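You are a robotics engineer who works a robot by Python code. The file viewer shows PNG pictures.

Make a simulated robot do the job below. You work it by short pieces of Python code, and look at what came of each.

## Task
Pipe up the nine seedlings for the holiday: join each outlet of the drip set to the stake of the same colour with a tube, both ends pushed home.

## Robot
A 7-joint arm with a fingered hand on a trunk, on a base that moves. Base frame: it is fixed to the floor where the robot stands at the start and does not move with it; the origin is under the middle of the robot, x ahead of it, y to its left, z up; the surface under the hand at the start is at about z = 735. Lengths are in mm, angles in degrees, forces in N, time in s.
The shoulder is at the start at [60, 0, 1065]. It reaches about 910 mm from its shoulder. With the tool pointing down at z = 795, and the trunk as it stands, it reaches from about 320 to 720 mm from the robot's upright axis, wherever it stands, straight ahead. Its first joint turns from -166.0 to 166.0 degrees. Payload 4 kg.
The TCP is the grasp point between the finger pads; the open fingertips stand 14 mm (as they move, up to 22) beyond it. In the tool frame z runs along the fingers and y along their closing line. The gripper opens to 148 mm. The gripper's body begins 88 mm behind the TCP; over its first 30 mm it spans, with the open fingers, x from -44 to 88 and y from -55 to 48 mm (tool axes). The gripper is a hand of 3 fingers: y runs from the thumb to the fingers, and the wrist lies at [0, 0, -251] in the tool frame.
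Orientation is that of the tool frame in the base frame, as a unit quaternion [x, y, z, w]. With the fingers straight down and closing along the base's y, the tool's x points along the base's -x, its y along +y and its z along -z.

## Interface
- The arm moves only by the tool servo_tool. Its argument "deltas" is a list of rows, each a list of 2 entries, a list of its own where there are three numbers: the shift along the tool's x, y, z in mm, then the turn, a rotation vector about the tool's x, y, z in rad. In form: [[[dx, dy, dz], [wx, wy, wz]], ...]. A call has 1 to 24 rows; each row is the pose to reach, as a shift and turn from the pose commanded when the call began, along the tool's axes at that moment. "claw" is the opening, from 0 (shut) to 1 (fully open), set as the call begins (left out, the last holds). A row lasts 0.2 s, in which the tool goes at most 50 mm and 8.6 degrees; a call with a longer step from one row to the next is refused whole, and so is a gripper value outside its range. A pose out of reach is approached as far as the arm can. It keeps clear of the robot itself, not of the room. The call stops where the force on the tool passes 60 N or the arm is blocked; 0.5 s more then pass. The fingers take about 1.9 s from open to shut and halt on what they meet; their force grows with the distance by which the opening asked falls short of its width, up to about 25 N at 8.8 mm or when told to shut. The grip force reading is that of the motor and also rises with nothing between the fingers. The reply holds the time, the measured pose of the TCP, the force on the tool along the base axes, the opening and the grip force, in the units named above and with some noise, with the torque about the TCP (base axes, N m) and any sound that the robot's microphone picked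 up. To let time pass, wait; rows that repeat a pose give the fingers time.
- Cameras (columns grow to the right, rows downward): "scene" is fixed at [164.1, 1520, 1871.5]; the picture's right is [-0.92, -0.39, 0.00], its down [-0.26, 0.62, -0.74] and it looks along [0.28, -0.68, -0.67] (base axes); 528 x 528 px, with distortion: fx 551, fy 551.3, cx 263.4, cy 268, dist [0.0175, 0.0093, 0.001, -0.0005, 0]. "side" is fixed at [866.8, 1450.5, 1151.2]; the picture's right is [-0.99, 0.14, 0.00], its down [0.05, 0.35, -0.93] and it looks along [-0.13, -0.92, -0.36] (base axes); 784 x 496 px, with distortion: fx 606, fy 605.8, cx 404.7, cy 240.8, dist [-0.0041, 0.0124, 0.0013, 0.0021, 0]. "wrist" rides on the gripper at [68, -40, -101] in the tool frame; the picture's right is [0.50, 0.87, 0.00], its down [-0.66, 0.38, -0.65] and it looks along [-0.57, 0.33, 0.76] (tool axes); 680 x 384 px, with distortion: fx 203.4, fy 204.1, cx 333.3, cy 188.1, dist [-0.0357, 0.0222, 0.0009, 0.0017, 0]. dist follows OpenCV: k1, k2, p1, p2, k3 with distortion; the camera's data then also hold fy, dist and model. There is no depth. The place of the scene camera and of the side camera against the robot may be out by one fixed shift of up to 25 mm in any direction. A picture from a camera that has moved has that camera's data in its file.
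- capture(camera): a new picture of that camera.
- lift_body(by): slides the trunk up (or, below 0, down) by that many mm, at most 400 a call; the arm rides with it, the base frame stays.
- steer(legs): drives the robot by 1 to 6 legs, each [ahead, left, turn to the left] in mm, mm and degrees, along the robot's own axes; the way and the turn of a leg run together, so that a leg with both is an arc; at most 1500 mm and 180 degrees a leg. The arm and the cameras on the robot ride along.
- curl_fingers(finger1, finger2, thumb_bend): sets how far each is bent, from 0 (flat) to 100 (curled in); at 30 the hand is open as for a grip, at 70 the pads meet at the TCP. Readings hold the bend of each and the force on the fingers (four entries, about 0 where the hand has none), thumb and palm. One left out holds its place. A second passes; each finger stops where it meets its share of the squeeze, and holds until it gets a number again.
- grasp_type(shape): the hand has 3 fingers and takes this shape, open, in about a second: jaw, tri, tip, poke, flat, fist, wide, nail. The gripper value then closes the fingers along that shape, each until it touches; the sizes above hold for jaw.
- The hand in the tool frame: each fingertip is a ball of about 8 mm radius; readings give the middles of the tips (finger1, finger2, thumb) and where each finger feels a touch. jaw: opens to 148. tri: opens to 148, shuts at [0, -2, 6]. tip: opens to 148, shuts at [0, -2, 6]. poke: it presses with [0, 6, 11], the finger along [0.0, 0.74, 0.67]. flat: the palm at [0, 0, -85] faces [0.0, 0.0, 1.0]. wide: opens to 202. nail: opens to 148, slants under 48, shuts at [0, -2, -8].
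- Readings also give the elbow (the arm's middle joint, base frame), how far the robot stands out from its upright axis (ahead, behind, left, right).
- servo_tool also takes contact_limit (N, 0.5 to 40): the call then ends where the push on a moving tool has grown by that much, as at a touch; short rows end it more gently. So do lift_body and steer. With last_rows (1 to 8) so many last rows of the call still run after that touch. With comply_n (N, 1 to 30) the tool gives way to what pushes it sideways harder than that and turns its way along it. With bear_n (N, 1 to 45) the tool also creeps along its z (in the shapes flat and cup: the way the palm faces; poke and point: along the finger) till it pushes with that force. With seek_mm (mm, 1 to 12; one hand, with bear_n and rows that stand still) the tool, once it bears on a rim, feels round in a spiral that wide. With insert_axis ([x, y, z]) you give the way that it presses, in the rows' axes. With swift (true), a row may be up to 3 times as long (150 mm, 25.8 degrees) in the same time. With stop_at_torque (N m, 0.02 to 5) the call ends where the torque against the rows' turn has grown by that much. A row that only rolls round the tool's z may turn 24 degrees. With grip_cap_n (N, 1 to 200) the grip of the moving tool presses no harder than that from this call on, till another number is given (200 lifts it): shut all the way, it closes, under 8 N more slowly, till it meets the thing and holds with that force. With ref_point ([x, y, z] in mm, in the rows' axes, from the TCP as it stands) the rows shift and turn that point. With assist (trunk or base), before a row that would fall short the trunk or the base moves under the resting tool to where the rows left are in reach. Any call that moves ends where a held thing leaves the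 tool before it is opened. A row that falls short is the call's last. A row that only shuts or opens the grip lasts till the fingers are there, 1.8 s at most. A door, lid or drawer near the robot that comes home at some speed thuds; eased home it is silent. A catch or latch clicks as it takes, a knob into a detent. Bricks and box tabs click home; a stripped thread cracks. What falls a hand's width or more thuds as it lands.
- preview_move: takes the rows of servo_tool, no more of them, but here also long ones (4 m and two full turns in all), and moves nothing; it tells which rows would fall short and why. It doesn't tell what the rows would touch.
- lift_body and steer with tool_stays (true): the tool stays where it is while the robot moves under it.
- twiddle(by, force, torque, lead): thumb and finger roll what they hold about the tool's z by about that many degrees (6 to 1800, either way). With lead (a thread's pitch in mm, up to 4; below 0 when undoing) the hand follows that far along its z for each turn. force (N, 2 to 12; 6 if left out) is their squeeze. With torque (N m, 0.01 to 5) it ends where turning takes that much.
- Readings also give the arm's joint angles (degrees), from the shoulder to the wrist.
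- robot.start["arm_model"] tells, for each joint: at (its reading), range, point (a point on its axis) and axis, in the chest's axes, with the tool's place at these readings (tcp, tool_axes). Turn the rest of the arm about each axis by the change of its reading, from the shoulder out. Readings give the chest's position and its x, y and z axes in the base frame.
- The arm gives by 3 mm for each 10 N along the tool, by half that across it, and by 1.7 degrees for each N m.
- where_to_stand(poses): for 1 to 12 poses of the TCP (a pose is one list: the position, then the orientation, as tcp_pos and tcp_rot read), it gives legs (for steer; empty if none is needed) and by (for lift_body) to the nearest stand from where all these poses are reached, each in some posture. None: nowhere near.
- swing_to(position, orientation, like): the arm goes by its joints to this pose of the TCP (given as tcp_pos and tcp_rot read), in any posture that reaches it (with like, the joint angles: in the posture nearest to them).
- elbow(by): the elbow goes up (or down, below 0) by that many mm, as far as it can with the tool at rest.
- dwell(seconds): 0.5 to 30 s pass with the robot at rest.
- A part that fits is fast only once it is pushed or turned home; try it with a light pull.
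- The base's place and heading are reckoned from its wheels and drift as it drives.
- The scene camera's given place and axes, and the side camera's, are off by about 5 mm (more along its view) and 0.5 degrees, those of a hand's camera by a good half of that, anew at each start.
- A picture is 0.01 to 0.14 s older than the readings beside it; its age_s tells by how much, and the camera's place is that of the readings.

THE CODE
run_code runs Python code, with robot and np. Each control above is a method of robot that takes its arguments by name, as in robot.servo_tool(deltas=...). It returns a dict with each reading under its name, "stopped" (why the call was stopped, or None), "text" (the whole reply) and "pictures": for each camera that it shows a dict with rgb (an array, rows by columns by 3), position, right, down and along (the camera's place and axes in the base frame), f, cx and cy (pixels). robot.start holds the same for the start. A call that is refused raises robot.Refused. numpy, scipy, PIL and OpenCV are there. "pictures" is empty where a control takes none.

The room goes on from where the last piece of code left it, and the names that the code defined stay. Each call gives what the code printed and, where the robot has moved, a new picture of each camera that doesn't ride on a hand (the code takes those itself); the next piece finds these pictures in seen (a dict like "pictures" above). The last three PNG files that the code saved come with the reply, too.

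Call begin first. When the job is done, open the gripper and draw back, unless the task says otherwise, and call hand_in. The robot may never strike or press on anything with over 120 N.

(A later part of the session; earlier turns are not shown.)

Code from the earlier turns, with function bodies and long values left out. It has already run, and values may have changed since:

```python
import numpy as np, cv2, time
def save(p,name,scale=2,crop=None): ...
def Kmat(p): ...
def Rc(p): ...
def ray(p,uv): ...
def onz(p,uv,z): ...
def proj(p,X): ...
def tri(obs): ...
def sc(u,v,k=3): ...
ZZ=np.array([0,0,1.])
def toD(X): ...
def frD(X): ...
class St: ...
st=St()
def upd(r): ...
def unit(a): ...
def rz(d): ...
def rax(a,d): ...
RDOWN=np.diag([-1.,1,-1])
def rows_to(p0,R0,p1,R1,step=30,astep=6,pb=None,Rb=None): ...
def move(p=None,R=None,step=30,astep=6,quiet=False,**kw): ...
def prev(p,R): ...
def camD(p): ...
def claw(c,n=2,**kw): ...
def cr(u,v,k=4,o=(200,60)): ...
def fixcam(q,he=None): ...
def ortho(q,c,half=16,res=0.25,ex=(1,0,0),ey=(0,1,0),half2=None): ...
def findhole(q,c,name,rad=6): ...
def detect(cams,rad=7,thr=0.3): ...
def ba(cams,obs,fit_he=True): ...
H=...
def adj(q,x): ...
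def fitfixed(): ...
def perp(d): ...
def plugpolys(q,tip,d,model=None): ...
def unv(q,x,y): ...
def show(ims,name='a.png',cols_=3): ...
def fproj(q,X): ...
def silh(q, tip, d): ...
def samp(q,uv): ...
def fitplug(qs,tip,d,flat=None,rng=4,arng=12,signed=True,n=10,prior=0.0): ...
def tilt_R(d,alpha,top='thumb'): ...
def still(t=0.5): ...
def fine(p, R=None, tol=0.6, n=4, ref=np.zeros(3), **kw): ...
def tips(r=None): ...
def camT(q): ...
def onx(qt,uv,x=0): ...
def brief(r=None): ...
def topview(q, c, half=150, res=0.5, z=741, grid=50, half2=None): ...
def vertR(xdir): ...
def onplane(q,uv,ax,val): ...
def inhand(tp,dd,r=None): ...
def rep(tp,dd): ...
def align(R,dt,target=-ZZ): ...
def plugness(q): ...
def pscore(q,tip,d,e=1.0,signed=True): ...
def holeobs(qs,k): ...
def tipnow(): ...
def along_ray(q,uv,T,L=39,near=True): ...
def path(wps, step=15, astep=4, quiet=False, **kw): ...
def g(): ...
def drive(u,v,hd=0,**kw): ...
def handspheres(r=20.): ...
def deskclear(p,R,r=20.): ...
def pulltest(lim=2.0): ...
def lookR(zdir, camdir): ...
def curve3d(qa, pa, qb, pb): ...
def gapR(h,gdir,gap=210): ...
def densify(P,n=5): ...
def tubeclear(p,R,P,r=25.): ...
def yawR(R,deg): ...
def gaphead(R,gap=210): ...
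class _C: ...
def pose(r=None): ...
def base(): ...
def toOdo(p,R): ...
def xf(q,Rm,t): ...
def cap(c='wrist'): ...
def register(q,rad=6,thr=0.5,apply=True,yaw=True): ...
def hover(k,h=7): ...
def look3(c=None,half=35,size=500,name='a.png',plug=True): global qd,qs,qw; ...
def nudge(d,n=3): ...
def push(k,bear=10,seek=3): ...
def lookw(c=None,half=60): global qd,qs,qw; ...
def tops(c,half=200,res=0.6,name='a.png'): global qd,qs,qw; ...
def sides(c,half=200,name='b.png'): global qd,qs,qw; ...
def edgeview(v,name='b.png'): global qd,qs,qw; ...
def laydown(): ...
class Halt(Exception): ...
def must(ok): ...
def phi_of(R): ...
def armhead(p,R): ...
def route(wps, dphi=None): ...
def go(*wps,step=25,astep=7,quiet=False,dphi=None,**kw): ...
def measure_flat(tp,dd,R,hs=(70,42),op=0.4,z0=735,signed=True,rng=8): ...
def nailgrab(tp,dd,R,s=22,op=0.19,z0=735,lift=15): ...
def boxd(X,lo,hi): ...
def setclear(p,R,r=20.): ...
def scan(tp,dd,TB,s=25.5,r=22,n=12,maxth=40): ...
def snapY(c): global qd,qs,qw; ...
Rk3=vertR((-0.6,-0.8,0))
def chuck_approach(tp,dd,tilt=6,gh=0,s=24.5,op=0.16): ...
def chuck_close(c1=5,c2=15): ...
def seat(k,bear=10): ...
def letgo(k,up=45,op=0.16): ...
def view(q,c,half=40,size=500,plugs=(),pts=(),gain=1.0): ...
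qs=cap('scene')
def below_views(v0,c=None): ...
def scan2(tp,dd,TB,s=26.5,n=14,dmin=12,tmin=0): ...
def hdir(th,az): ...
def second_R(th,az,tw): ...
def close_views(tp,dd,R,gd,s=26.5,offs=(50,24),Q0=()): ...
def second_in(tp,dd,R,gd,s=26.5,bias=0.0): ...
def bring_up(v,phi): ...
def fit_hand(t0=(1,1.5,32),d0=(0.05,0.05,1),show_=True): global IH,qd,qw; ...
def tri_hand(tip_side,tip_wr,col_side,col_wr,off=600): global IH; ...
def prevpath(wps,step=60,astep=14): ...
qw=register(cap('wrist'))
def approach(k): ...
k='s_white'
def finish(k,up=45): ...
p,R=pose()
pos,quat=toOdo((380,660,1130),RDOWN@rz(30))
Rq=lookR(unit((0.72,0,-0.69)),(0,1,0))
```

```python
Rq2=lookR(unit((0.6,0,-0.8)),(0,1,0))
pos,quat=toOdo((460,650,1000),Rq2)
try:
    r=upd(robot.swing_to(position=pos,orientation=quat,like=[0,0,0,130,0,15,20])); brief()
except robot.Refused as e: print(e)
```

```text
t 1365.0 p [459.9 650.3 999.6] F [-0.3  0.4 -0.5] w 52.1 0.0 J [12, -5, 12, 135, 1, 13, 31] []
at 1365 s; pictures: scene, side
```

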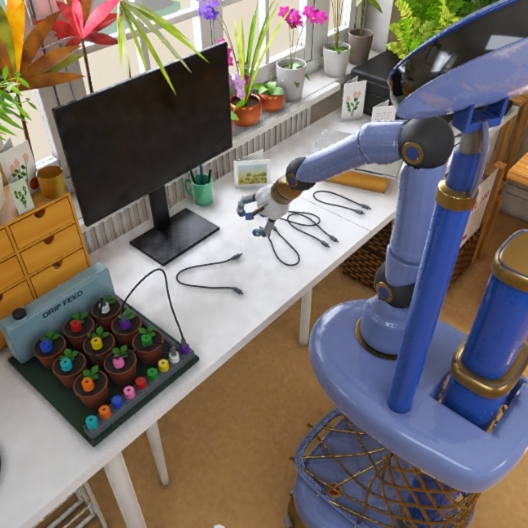

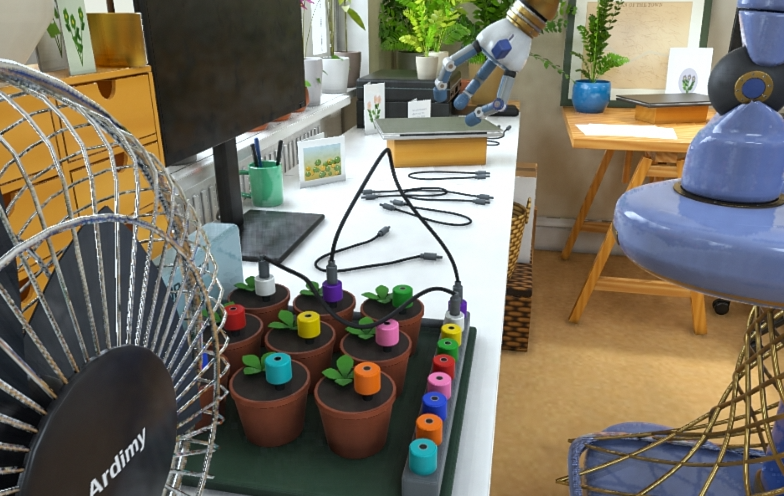

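```python
def survey(u,v,z=880,half=250,half2=210):
    global qw,qs
    claw(1.0,n=1); go(((u,v,z),lookR(unit((-0.2,0,-0.97)),(-1,0,0))),step=25); still()
    qw=cap('wrist'); qs=cap('scene')
    show([topview(qw,(550,v),half=half,res=0.6,half2=half2),topview(qs,(550,v),half=half,res=0.6,half2=half2)],'b.png')
survey(490,640)
```

```text
t 1370.1 p [489.9 641.1 879.8] F [-0.3 -0.2  0.2] w 147.5 0.0 J [13, 38, 17, 90, -10, 66, -52] []
at 1371 s; pictures: scene, side, b.png
```

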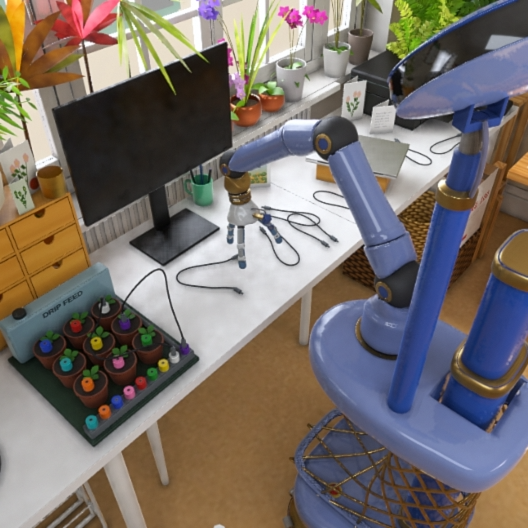

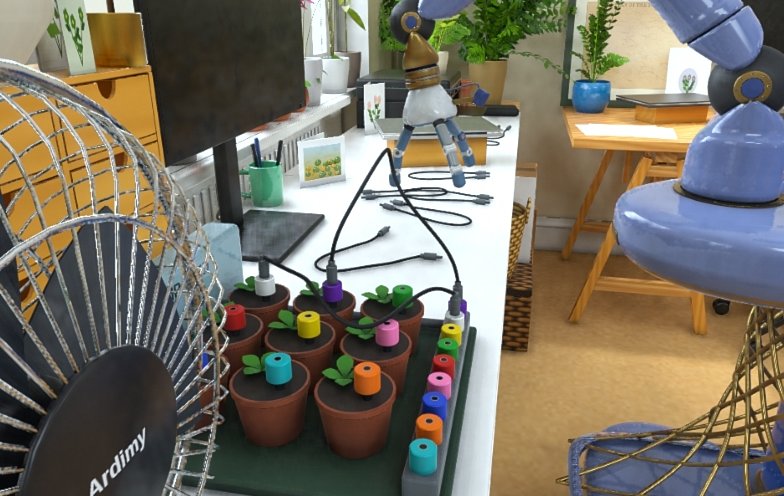

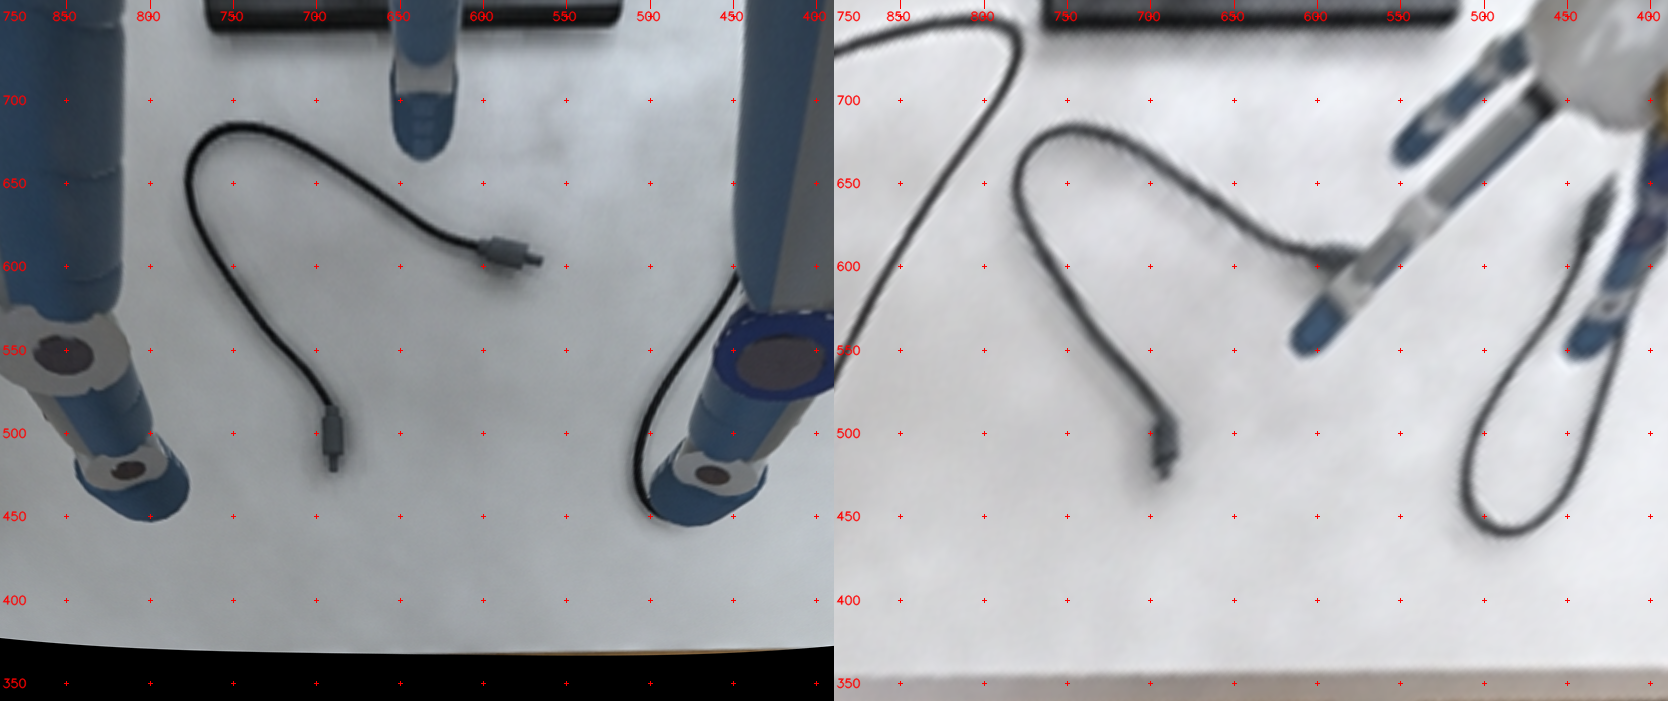

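```python
R=vertR((-0.2,-0.98,0))
tp,dd,s_=measure_flat((604,565),(-0.2,-0.98),R)
must(s_>2.5); must(nailgrab(tp,dd,R))
go(((520,590,765),Rk3),((420,630,765),Rk3),((370,680,752),Rk3),step=10); g(); still(0.5)
tops((480,650),180,0.58,'b.png')
```

```text
[599.5 567.5 742. ] [-0.354, -0.935, 0.0] 3.87
[598.  567.7 742. ] [-0.368, -0.93, 0.0] 3.77
touch z -0.4 [None, [-18.1, 10.9, -0.9], [0.3, -22.1, 0.4]]
w 10.5 [[10.1, 6.2, -8.3], [-9.0, 4.5, -9.4], [-0.3, -12.9, -9.2]] [4.0, 3.2, 0.0, 0.1, 6.0, 0.0] [[7.1, 1.4, -10.1], [-8.3, -0.1, -8.9], [0.2, -11.0, -8.4]]
t 1399.6 p [369.4 678.  751.1] F [-0.3  0.2  0.1] w 9.5 9.4 J [14, 36, 22, 130, -38, 20, -102] ['touch: [[7.0, 0.7, -9.7], [-6.8, -0.3, -8.2], [-0.9, -11.1, -9.3]]']
w 9.5 [[10.1, 5.4, -8.8], [-7.8, 4.4, -10.9], [-0.3, -12.9, -8.3]] [5.5, 5.4] 9.0
at 1402 s; pictures: scene, side, a.png, b.png
```

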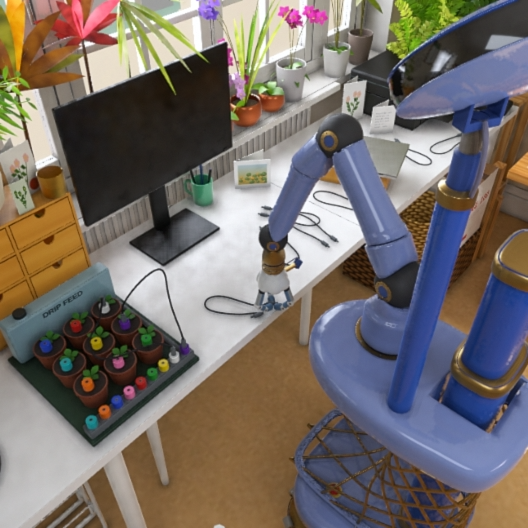

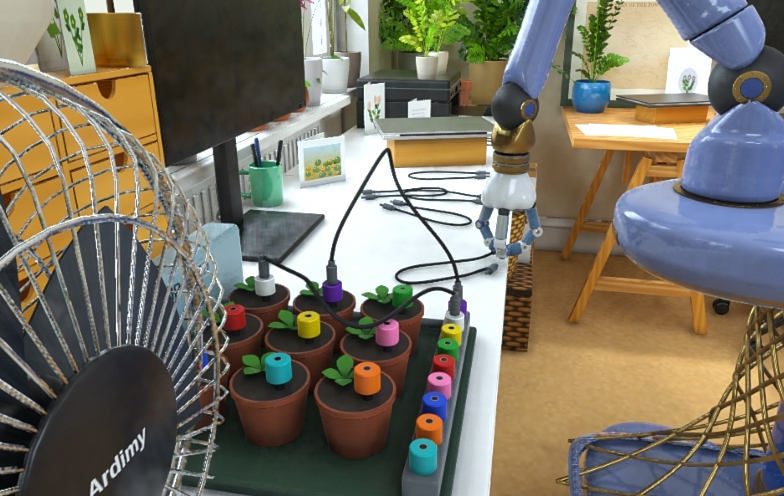

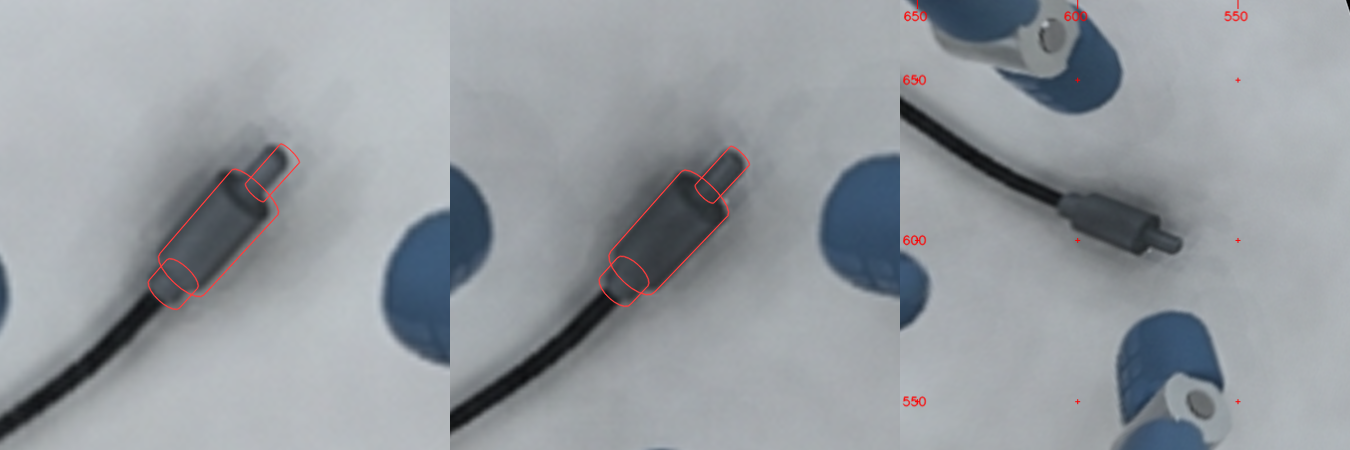

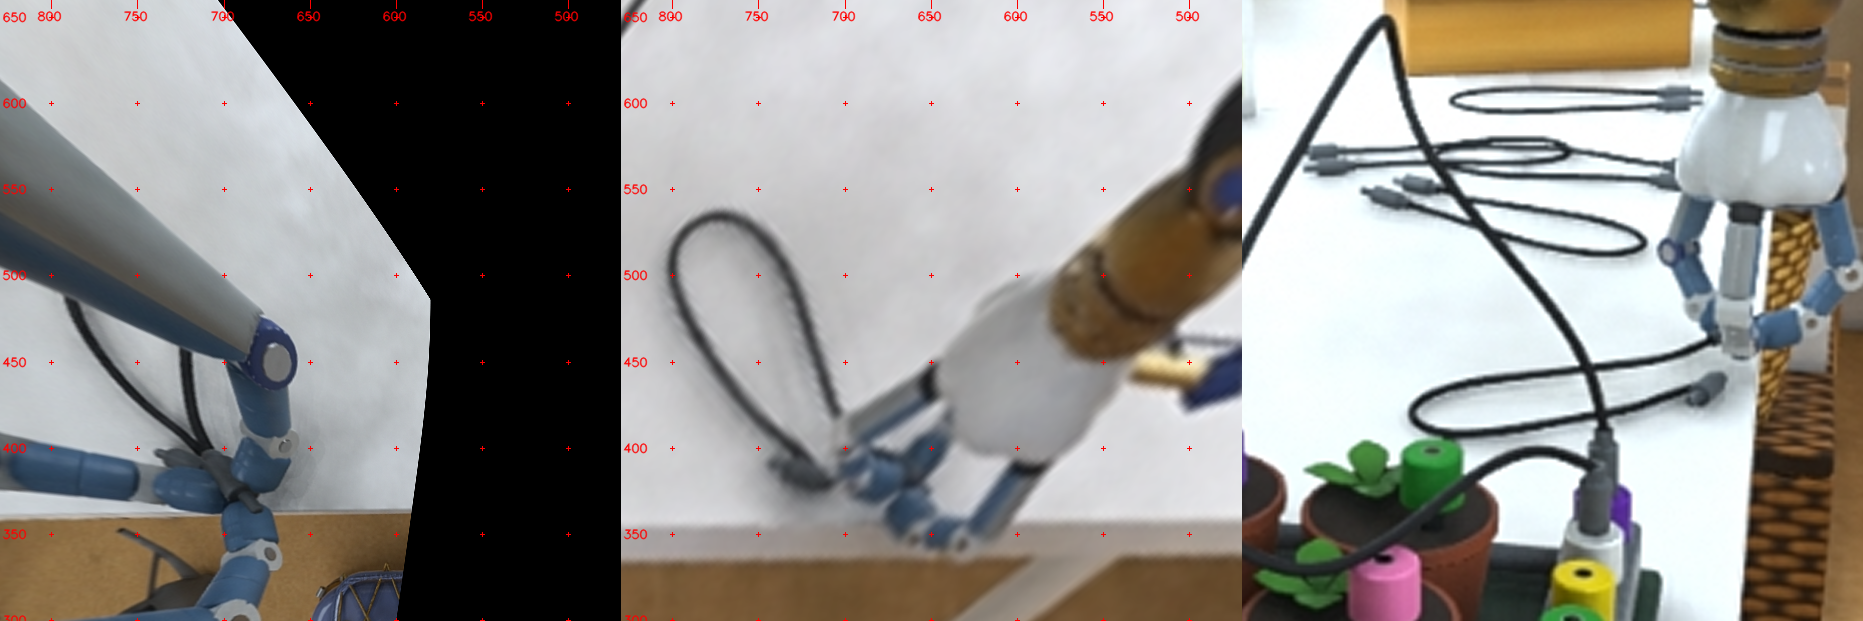

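```python
go(((420,670,790),Rk3),((520,640,790),Rk3),((540,630,750),Rk3),step=10); g()
p,R=pose(); move((p[0],p[1],738.5),R,step=3,quiet=True)
claw(0.22,n=3,grip_cap_n=200); still(0.7)
p,R=pose(); go((p+ZZ*45,R),quiet=True); still()
tops((520,660),180,0.58,'b.png')
def refit_here(z0=735):
    p,R=pose(); q=cap('wrist'); t=p+R@np.array([22,-3.5,0]); t[2]=z0+7
    t,d,s_=fitplug([q],t,R[:,0],flat=z0+7,rng=8,arng=20); print(t,d.round(2).tolist(),round(s_,2))
    show([view(q,t-d*19,45,450,plugs=[(t,d)])],'a.png'); return t,d,s_
tp,dd,s_=refit_here()
```

```text
t 1409.9 p [539.2 631.4 750.6] F [ 0.4 -0.7  0.3] w 9.4 8.9 J [21, 53, 28, 92, -33, 43, -121] ['touch: [[7.8, 0.8, -9.2], [-8.2, 0.4, -9.9], [0.6, -10.6, -8.9]]']
w 9.4 [[10.1, 5.4, -8.8], [-7.9, 3.9, -9.4], [0.1, -13.4, -9.7]] [5.3, 5.8] 10.3
[539.8 610.2 742. ] [-0.48, -0.88, 0.0] 3.38
at 1415 s; pictures: scene, side, b.png, a.png
```

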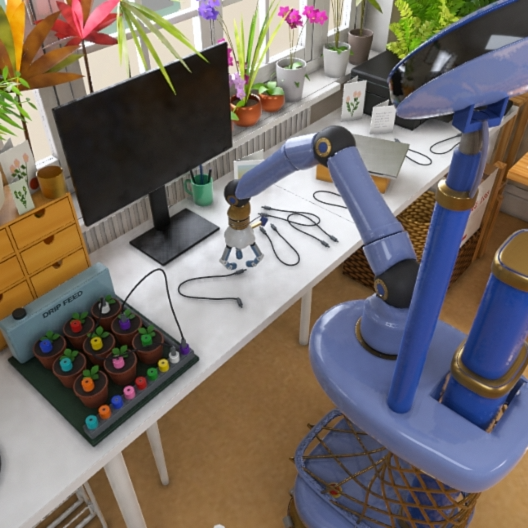

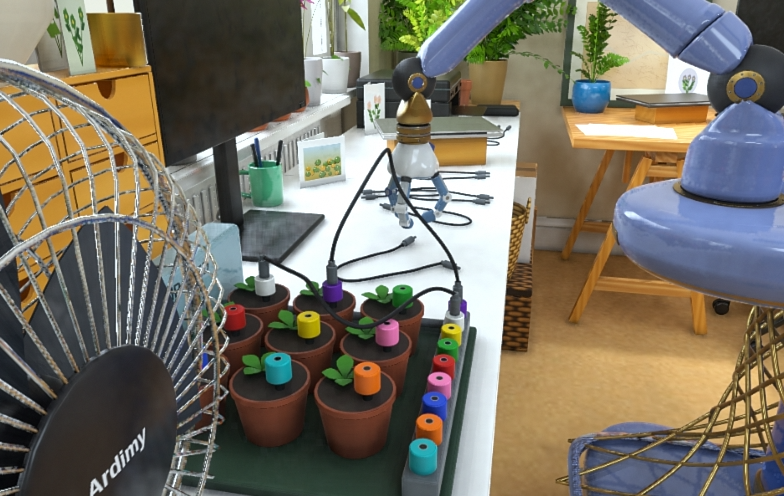

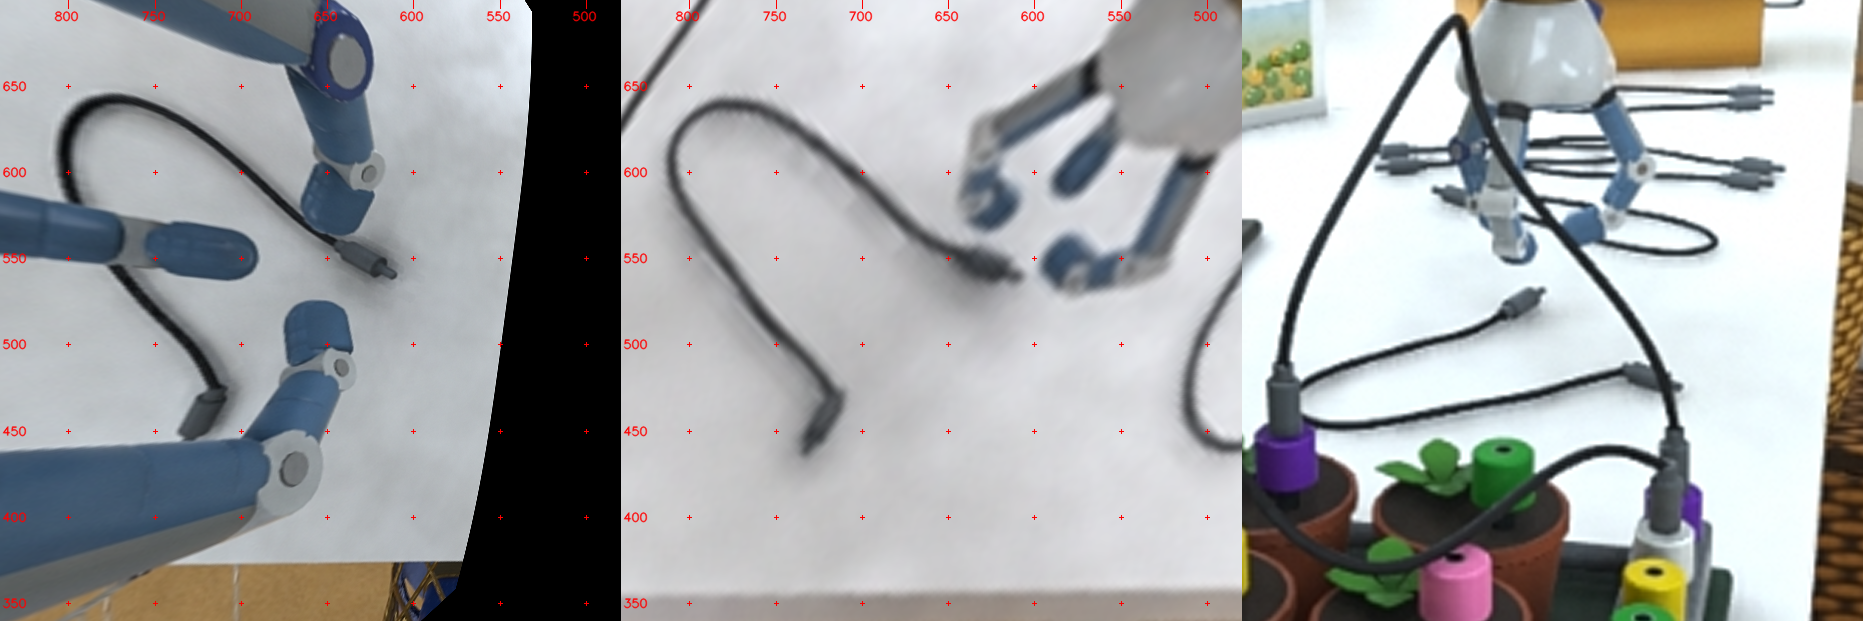

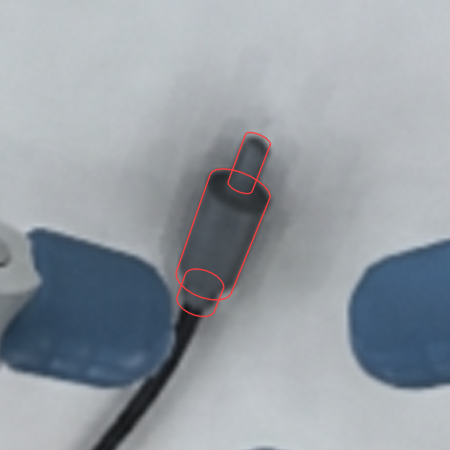

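```python
R=vertR(dd); must(nailgrab(tp,dd,R))
go(((540,680,900),Rk3),((540,740,1110),Rk3),step=15); still(1.5); g()
qd=cap('side'); qs=cap('scene')
show([view(qd,(520,740,900),230,550),view(qs,(520,740,900),230,550)],'b.png')
```

```text
touch z 1.2 [[15.9, 9.1, -0.1], None, None]
w 15.6 [[11.2, 7.3, -8.9], [-12.1, 6.9, -8.8], [-0.3, -15.6, -9.1]] [2.5, 4.5, 0.0, 0.0, 5.9, 0.1] [[11.2, 2.3, -9.0], [-8.5, 2.0, -8.2], [0.9, -10.1, -9.2]]
t 1433.7 p [ 538.7  739.6 1110.7] F [-0.1 -0.3 -0.9] w 13.8 6.1 J [11, 33, 39, 59, -20, 94, -120] ['touch: [[9.3, 1.9, -10.9], [-7.9, 1.9, -8.5], [1.1, -10.3, -9.1]]']
w 13.8 [[9.0, 6.0, -10.1], [-11.4, 7.8, -9.5], [-0.6, -14.9, -8.1]] [2.2, 4.3] 5.9
at 1435 s; pictures: scene, side, b.png
```

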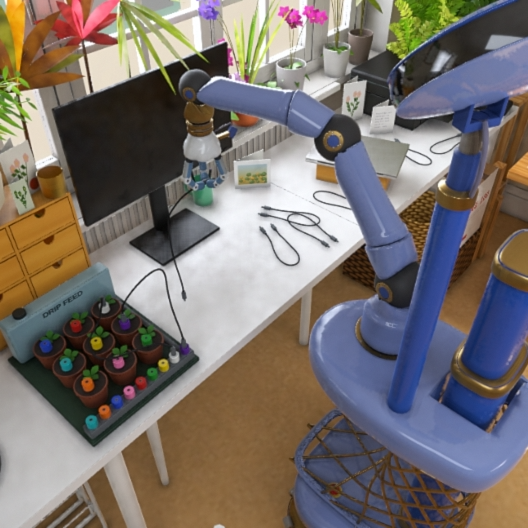

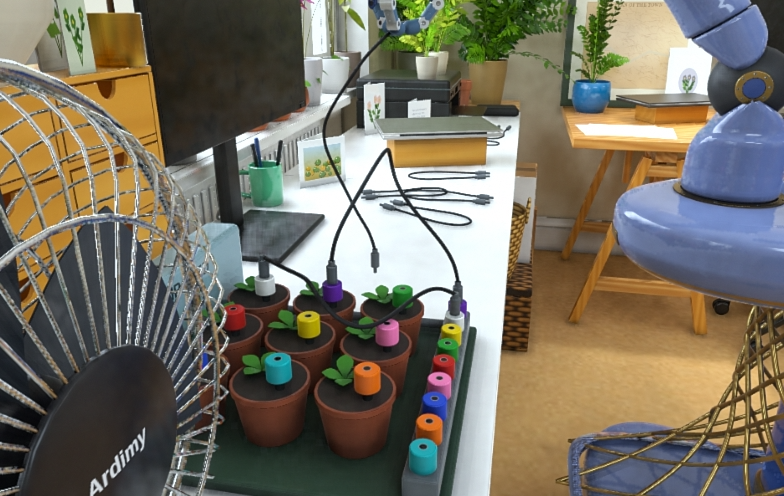

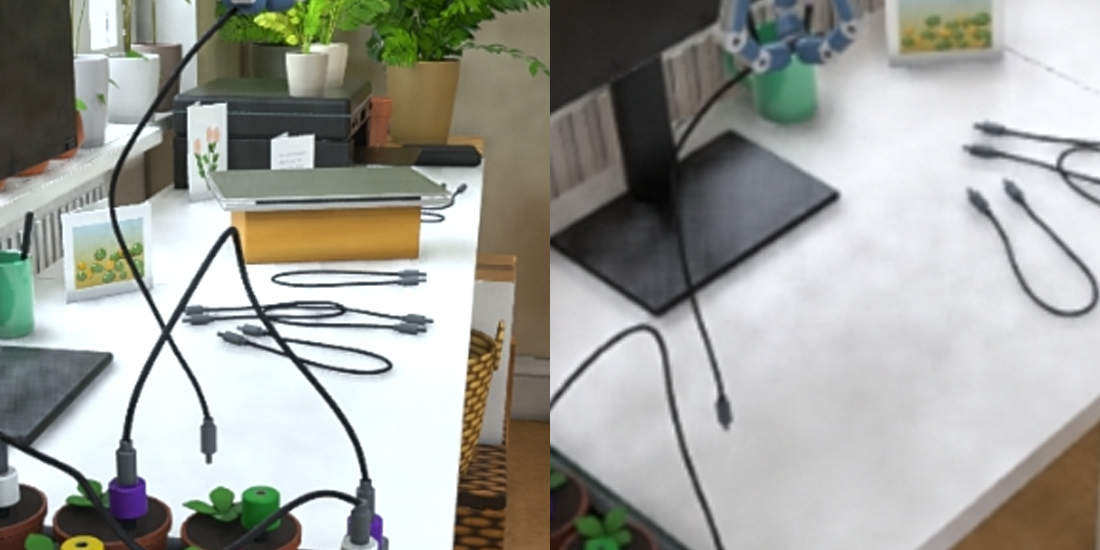

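```python
go(((515,640,1110),Rk3),step=12,quiet=True); still(1)
go(((530,650,1050),Rk3),((540,700,950),Rk3),((480,750,830),Rk3),((400,770,760),Rk3),step=12); g(); still(0.5)
tops((480,760),180,0.58,'b.png')
```

```text
t 1447.7 p [398.  768.7 759.4] F [-0.9 -0.3 -0.2] w 12.4 6.6 J [2, 39, 25, 120, -34, 28, -94] ['touch: [[7.3, 2.6, -10.5], [-6.3, 3.4, -8.4], [0.6, -10.5, -9.1]]']
w 12.4 [[7.6, 5.7, -10.2], [-9.9, 8.1, -8.2], [-0.2, -15.3, -8.8]] [2.3, 4.4] 5.8
at 1450 s; pictures: scene, side, b.png
```

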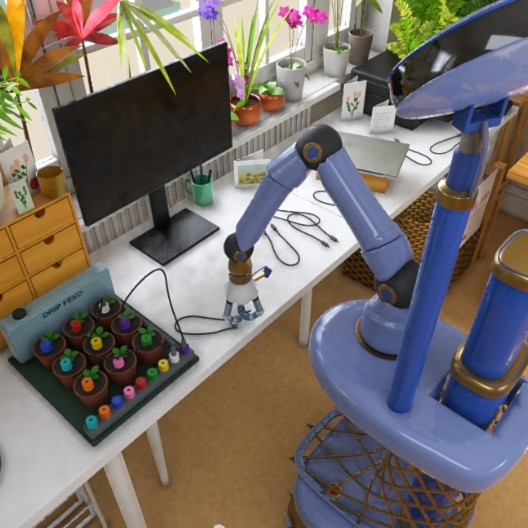

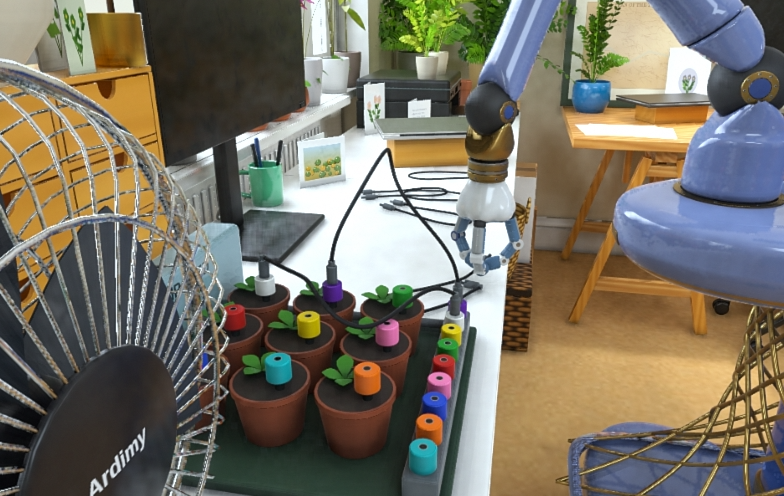

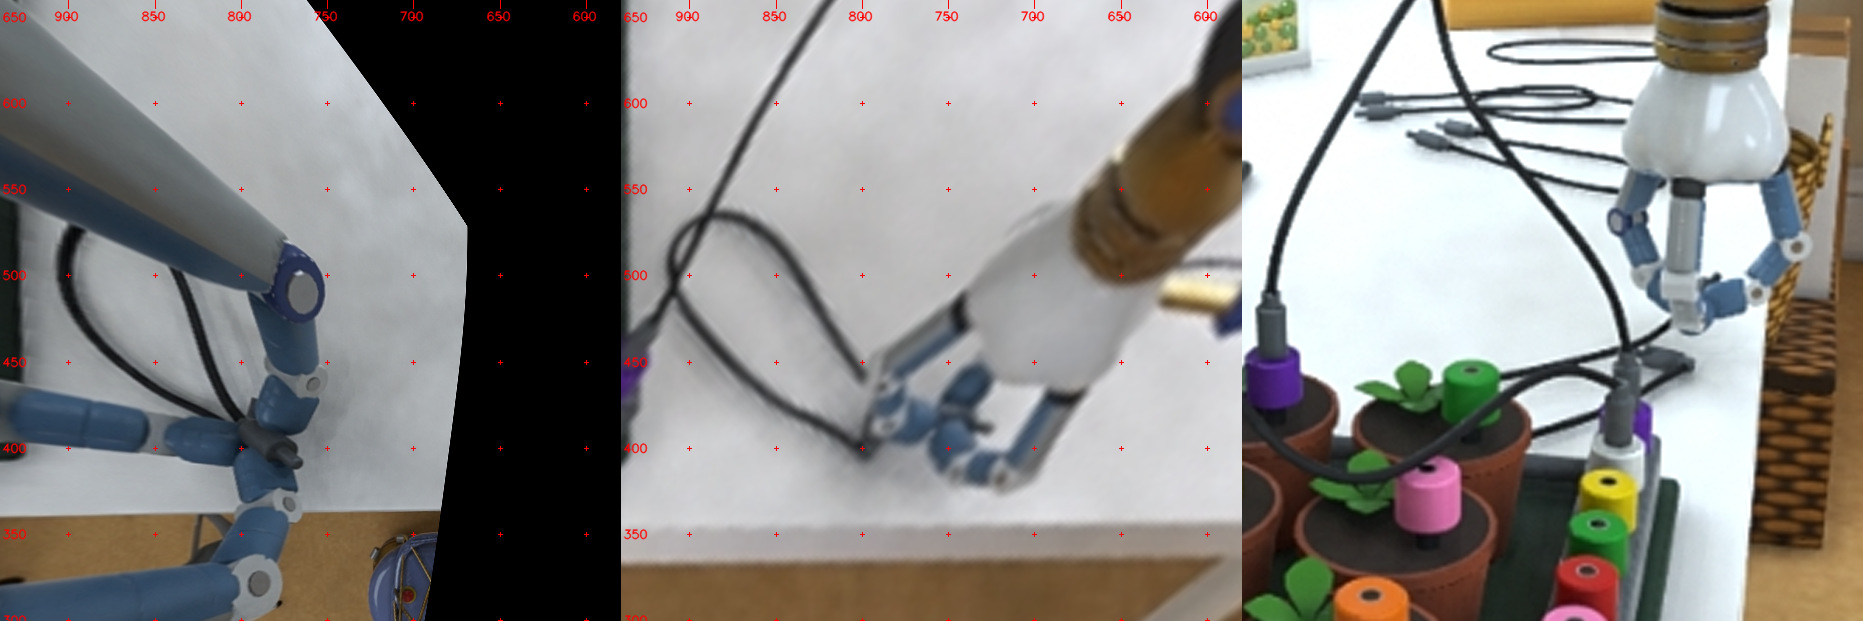

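```python
def setdown(op=0.22,z0=735,up=45):
    p,R=pose(); move((p[0],p[1],z0+4.5),R,step=3,quiet=True)
    claw(op,n=3,grip_cap_n=200); still(0.7)
    p,R=pose(); go((p+ZZ*up,R),quiet=True); still()
go(((450,750,785),Rk3),((540,700,785),Rk3),((560,690,750),Rk3),step=10); g()
setdown(); tops((520,720),180,0.58,'b.png')
tp,dd,s_=refit_here()
```

```text
t 1454.7 p [562.7 690.4 751.6] F [-0.7  0.4 -0.5] w 11.5 6.4 J [14, 56, 28, 85, -32, 46, -116] ['touch: [[6.8, 2.8, -10.6], [-7.1, 4.1, -8.1], [0.9, -8.6, -9.4]]']
w 11.5 [[7.6, 5.7, -10.2], [-8.8, 7.8, -8.9], [-0.8, -13.8, -7.4]] [3.0, 5.0] 7.3
[558.9 669.7 742. ] [-0.38, -0.92, 0.0] 2.01
at 1461 s; pictures: scene, side, b.png, a.png
```

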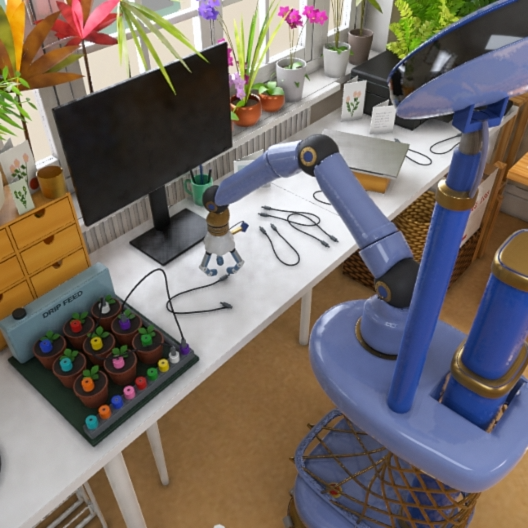

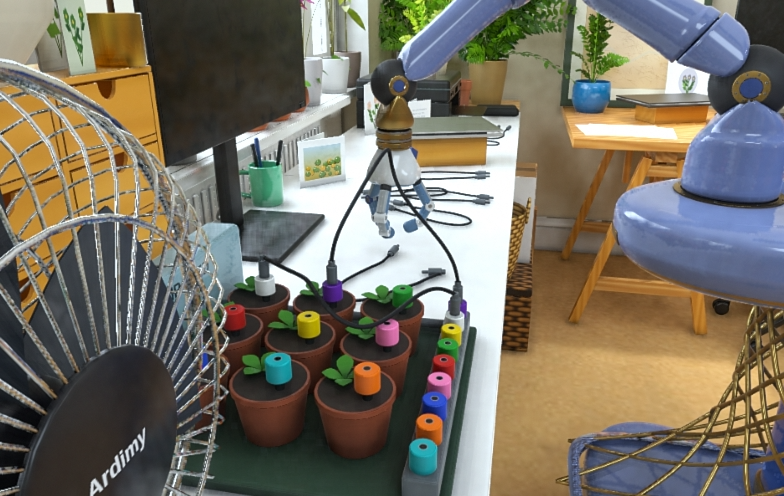

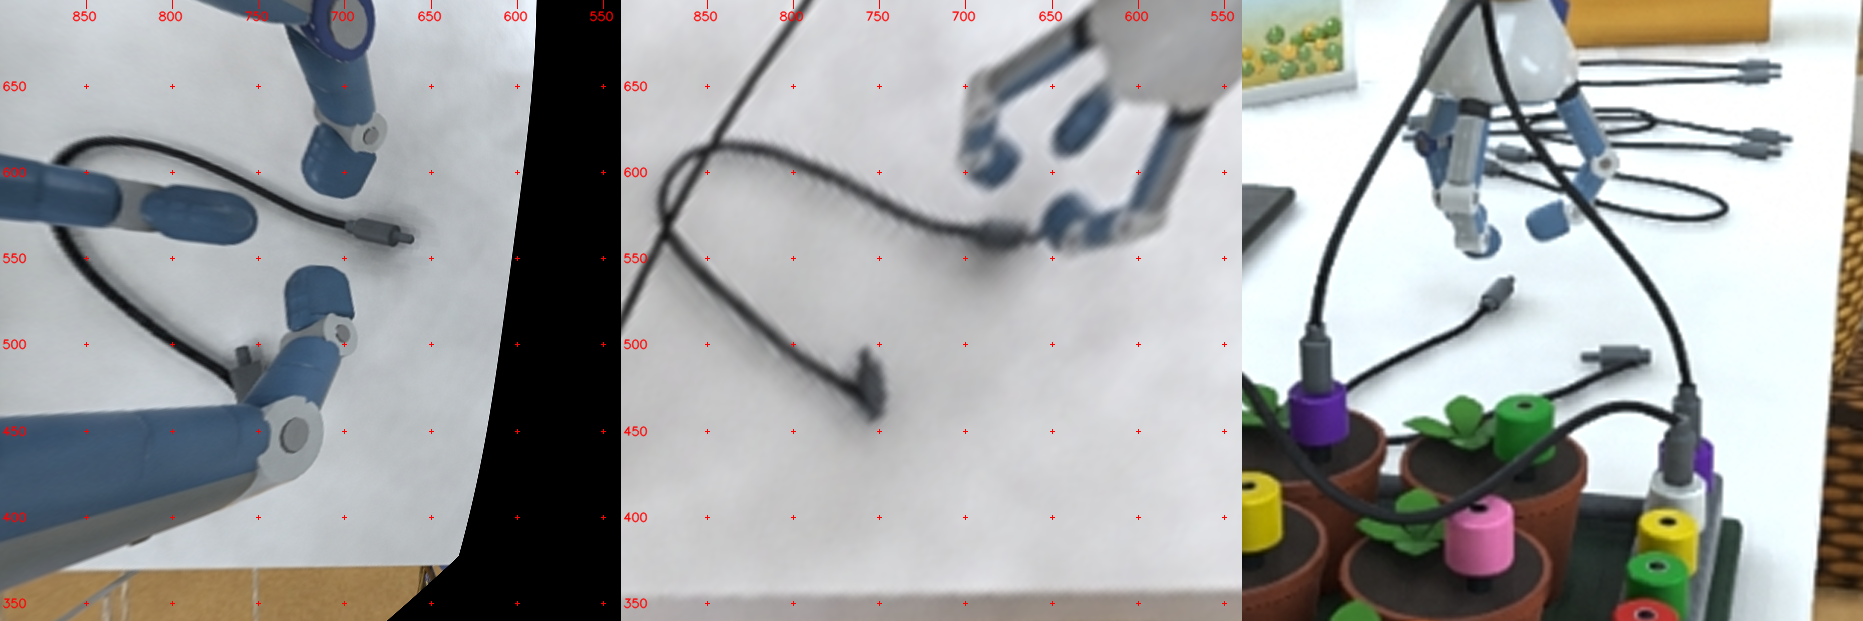

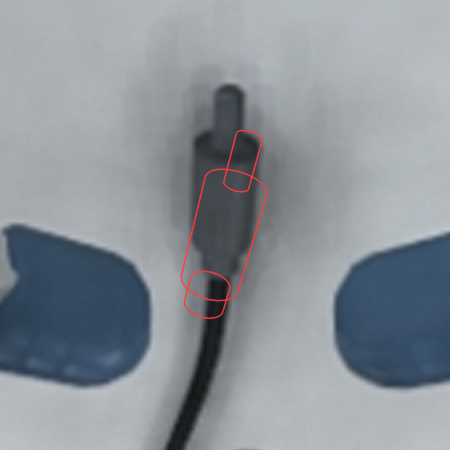

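```python
upd(robot.grasp_type(shape='jaw'))
R=vertR((1,0.1,0))
claw(0.4,n=1); go(((520,730,810),R),dphi=-125 if st.r['joint angles'][6]-125>-160 else 235)
tp,dd,s_=measure_flat((497,758),(0.98,0.17),R)
```

```text
t 1472.5 p [520.7 729.8 810.6] F [-0.6  0.5  0.4] w 59.8 0.0 J [-26, 44, -24, 95, 23, 47, 78] []
[501.9 758.9 742. ] [0.976, 0.22, 0.0] 3.33
[500.7 758.8 742. ] [0.975, 0.223, 0.0] 3.35
at 1476 s; pictures: scene, side, a.png
```

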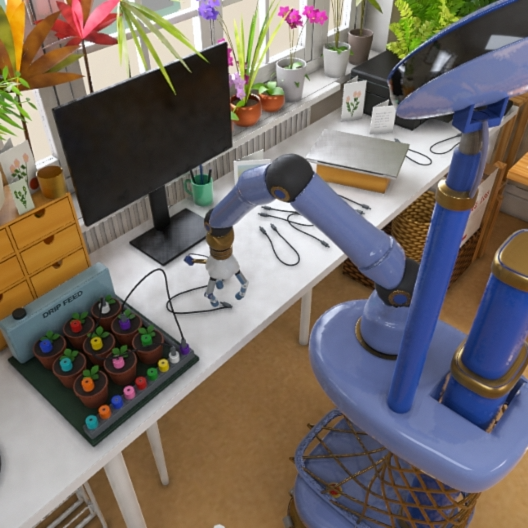

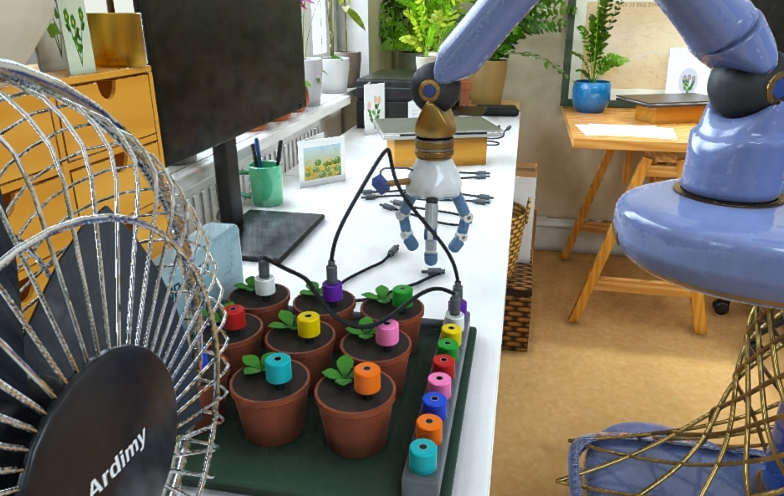

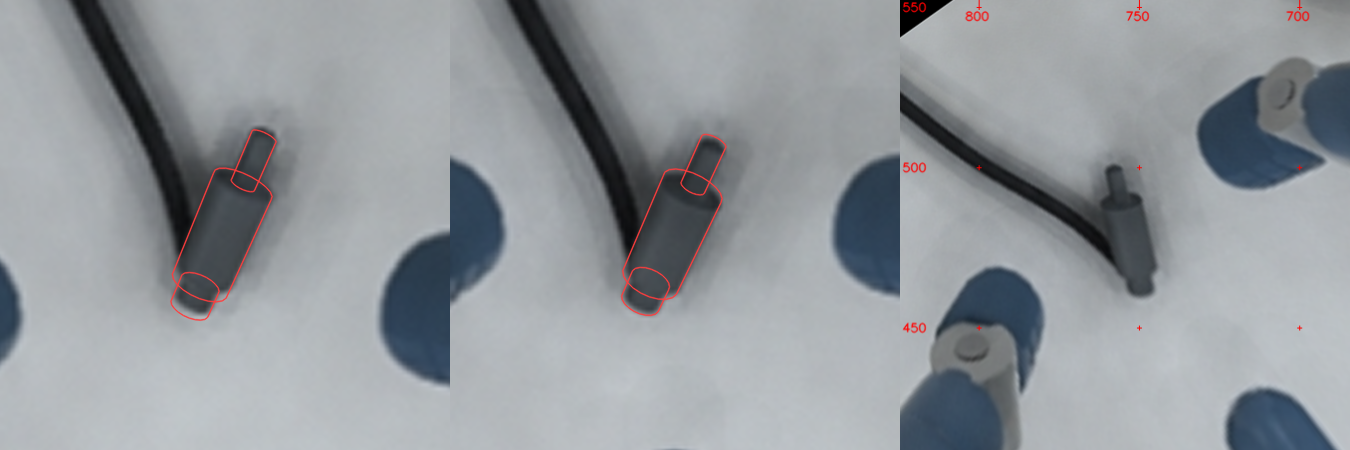

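```python
def poke(pts,R,z0=735,op=0.4,h=9.5):
    claw(op,n=2); th=np.array(st.r['fingertips'][2],float); print('thumb',th)
    P=[np.array([x,y,z0+h])-R@th for x,y in pts]
    go((P[0]+ZZ*25,R),quiet=True); fine(P[0]+ZZ*14,R,tol=0.8)
    must(path([(P[0],R)],step=3,quiet=True,contact_limit=2.5)); print('down',pose()[0]-P[0])
    must(path([(p,R) for p in P[1:]],step=4,quiet=True))
    p,_=pose(); back=unit(P[-2]-P[-1]); go((p+back*4+ZZ*40,R),step=10,quiet=True)
poke([(505,772),(499,759),(497,744),(491,731)],R)
dd0=np.array([np.cos(np.radians(-50)),np.sin(np.radians(-50)),0]); R=vertR(dd0)
tp,dd,s_=measure_flat(np.array([463,750,0])+dd0*39,dd0,R,rng=10)
```

```text
thumb [ -0.1 -38.1   5.4]
PATH FAIL err 0.9 0.5 t 1480.9 p [509.3 734.3 750.7] F [0.5 0.4 0.6] w 60.0 0.1 J [-25, 49, -21, 97, 26, 38, 76] ['touch: [[32.2, 17.2, 14.5], -, -]', 'stopped in row 5: the force on the tool changed by as much as was asked; the commanded pose now lies on the ro']
Traceback (most recent call last):
  File "code178", line 8, in <module>
    poke([(505,772),(499,759),(497,744),(491,731)],R)
    ~~~~^^^^^^^^^^^^^^^^^^^^^^^^^^^^^^^^^^^^^^^^^^^^^
  File "code178", line 5, in poke
    must(path([(P[0],R)],step=3,quiet=True,contact_limit=2.5)); print('down',pose()[0]-P[0])
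    ~~~~^^^^^^^^^^^^^^^^^^^^^^^^^^^^^^^^^^^^^^^^^^^^^^^^^^^^^^
  File "code125", line 3, in must
    if not ok: raise Halt('move failed')
               ^^^^^^^^^^^^^^^^^^^^^^^^^
Halt: move failed
at 1481 s; pictures: scene, side
```

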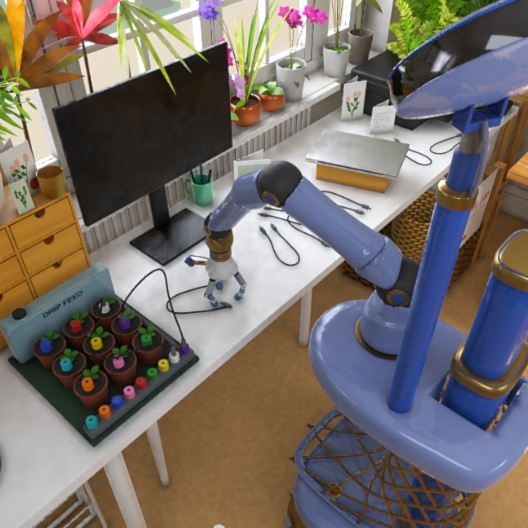

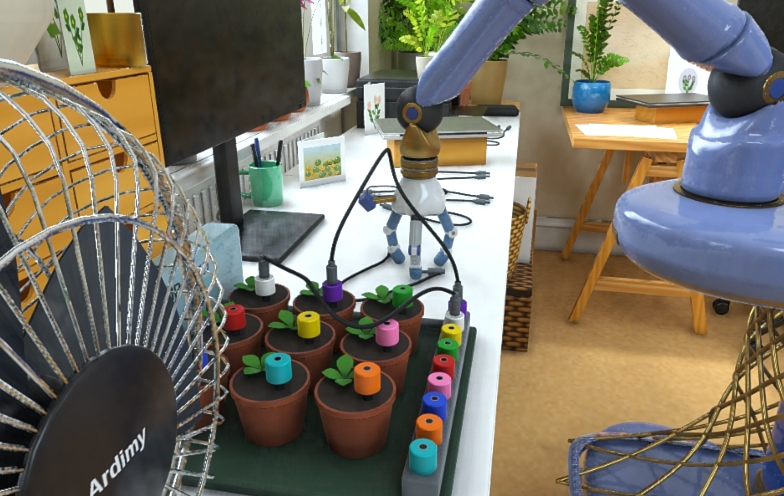

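```python
th=np.array([0,-38.1,5.4]); P=[np.array([x,y,0])-R@th for x,y in [(499,759),(497,744),(491,731)]]
for p_ in P: p_[2]=753
nudge((0,0,2.3))
must(path([(p,R) for p in P],step=4,quiet=True))
p,_=pose(); go((p+np.array([2,4,40]),R),step=10,quiet=True)
dd0=np.array([np.cos(np.radians(-50)),np.sin(np.radians(-50)),0]); R=vertR(dd0)
tp,dd,s_=measure_flat(np.array([463,750,0])+dd0*39,dd0,R,rng=10)
```

```text
nudged [-0.2  0.5  2.5]
[487.2 720.8 742. ] [0.603, -0.797, 0.0] 4.04
[487.3 720.7 742. ] [0.608, -0.794, 0.0] 3.89
at 1490 s; pictures: scene, side, a.png
```

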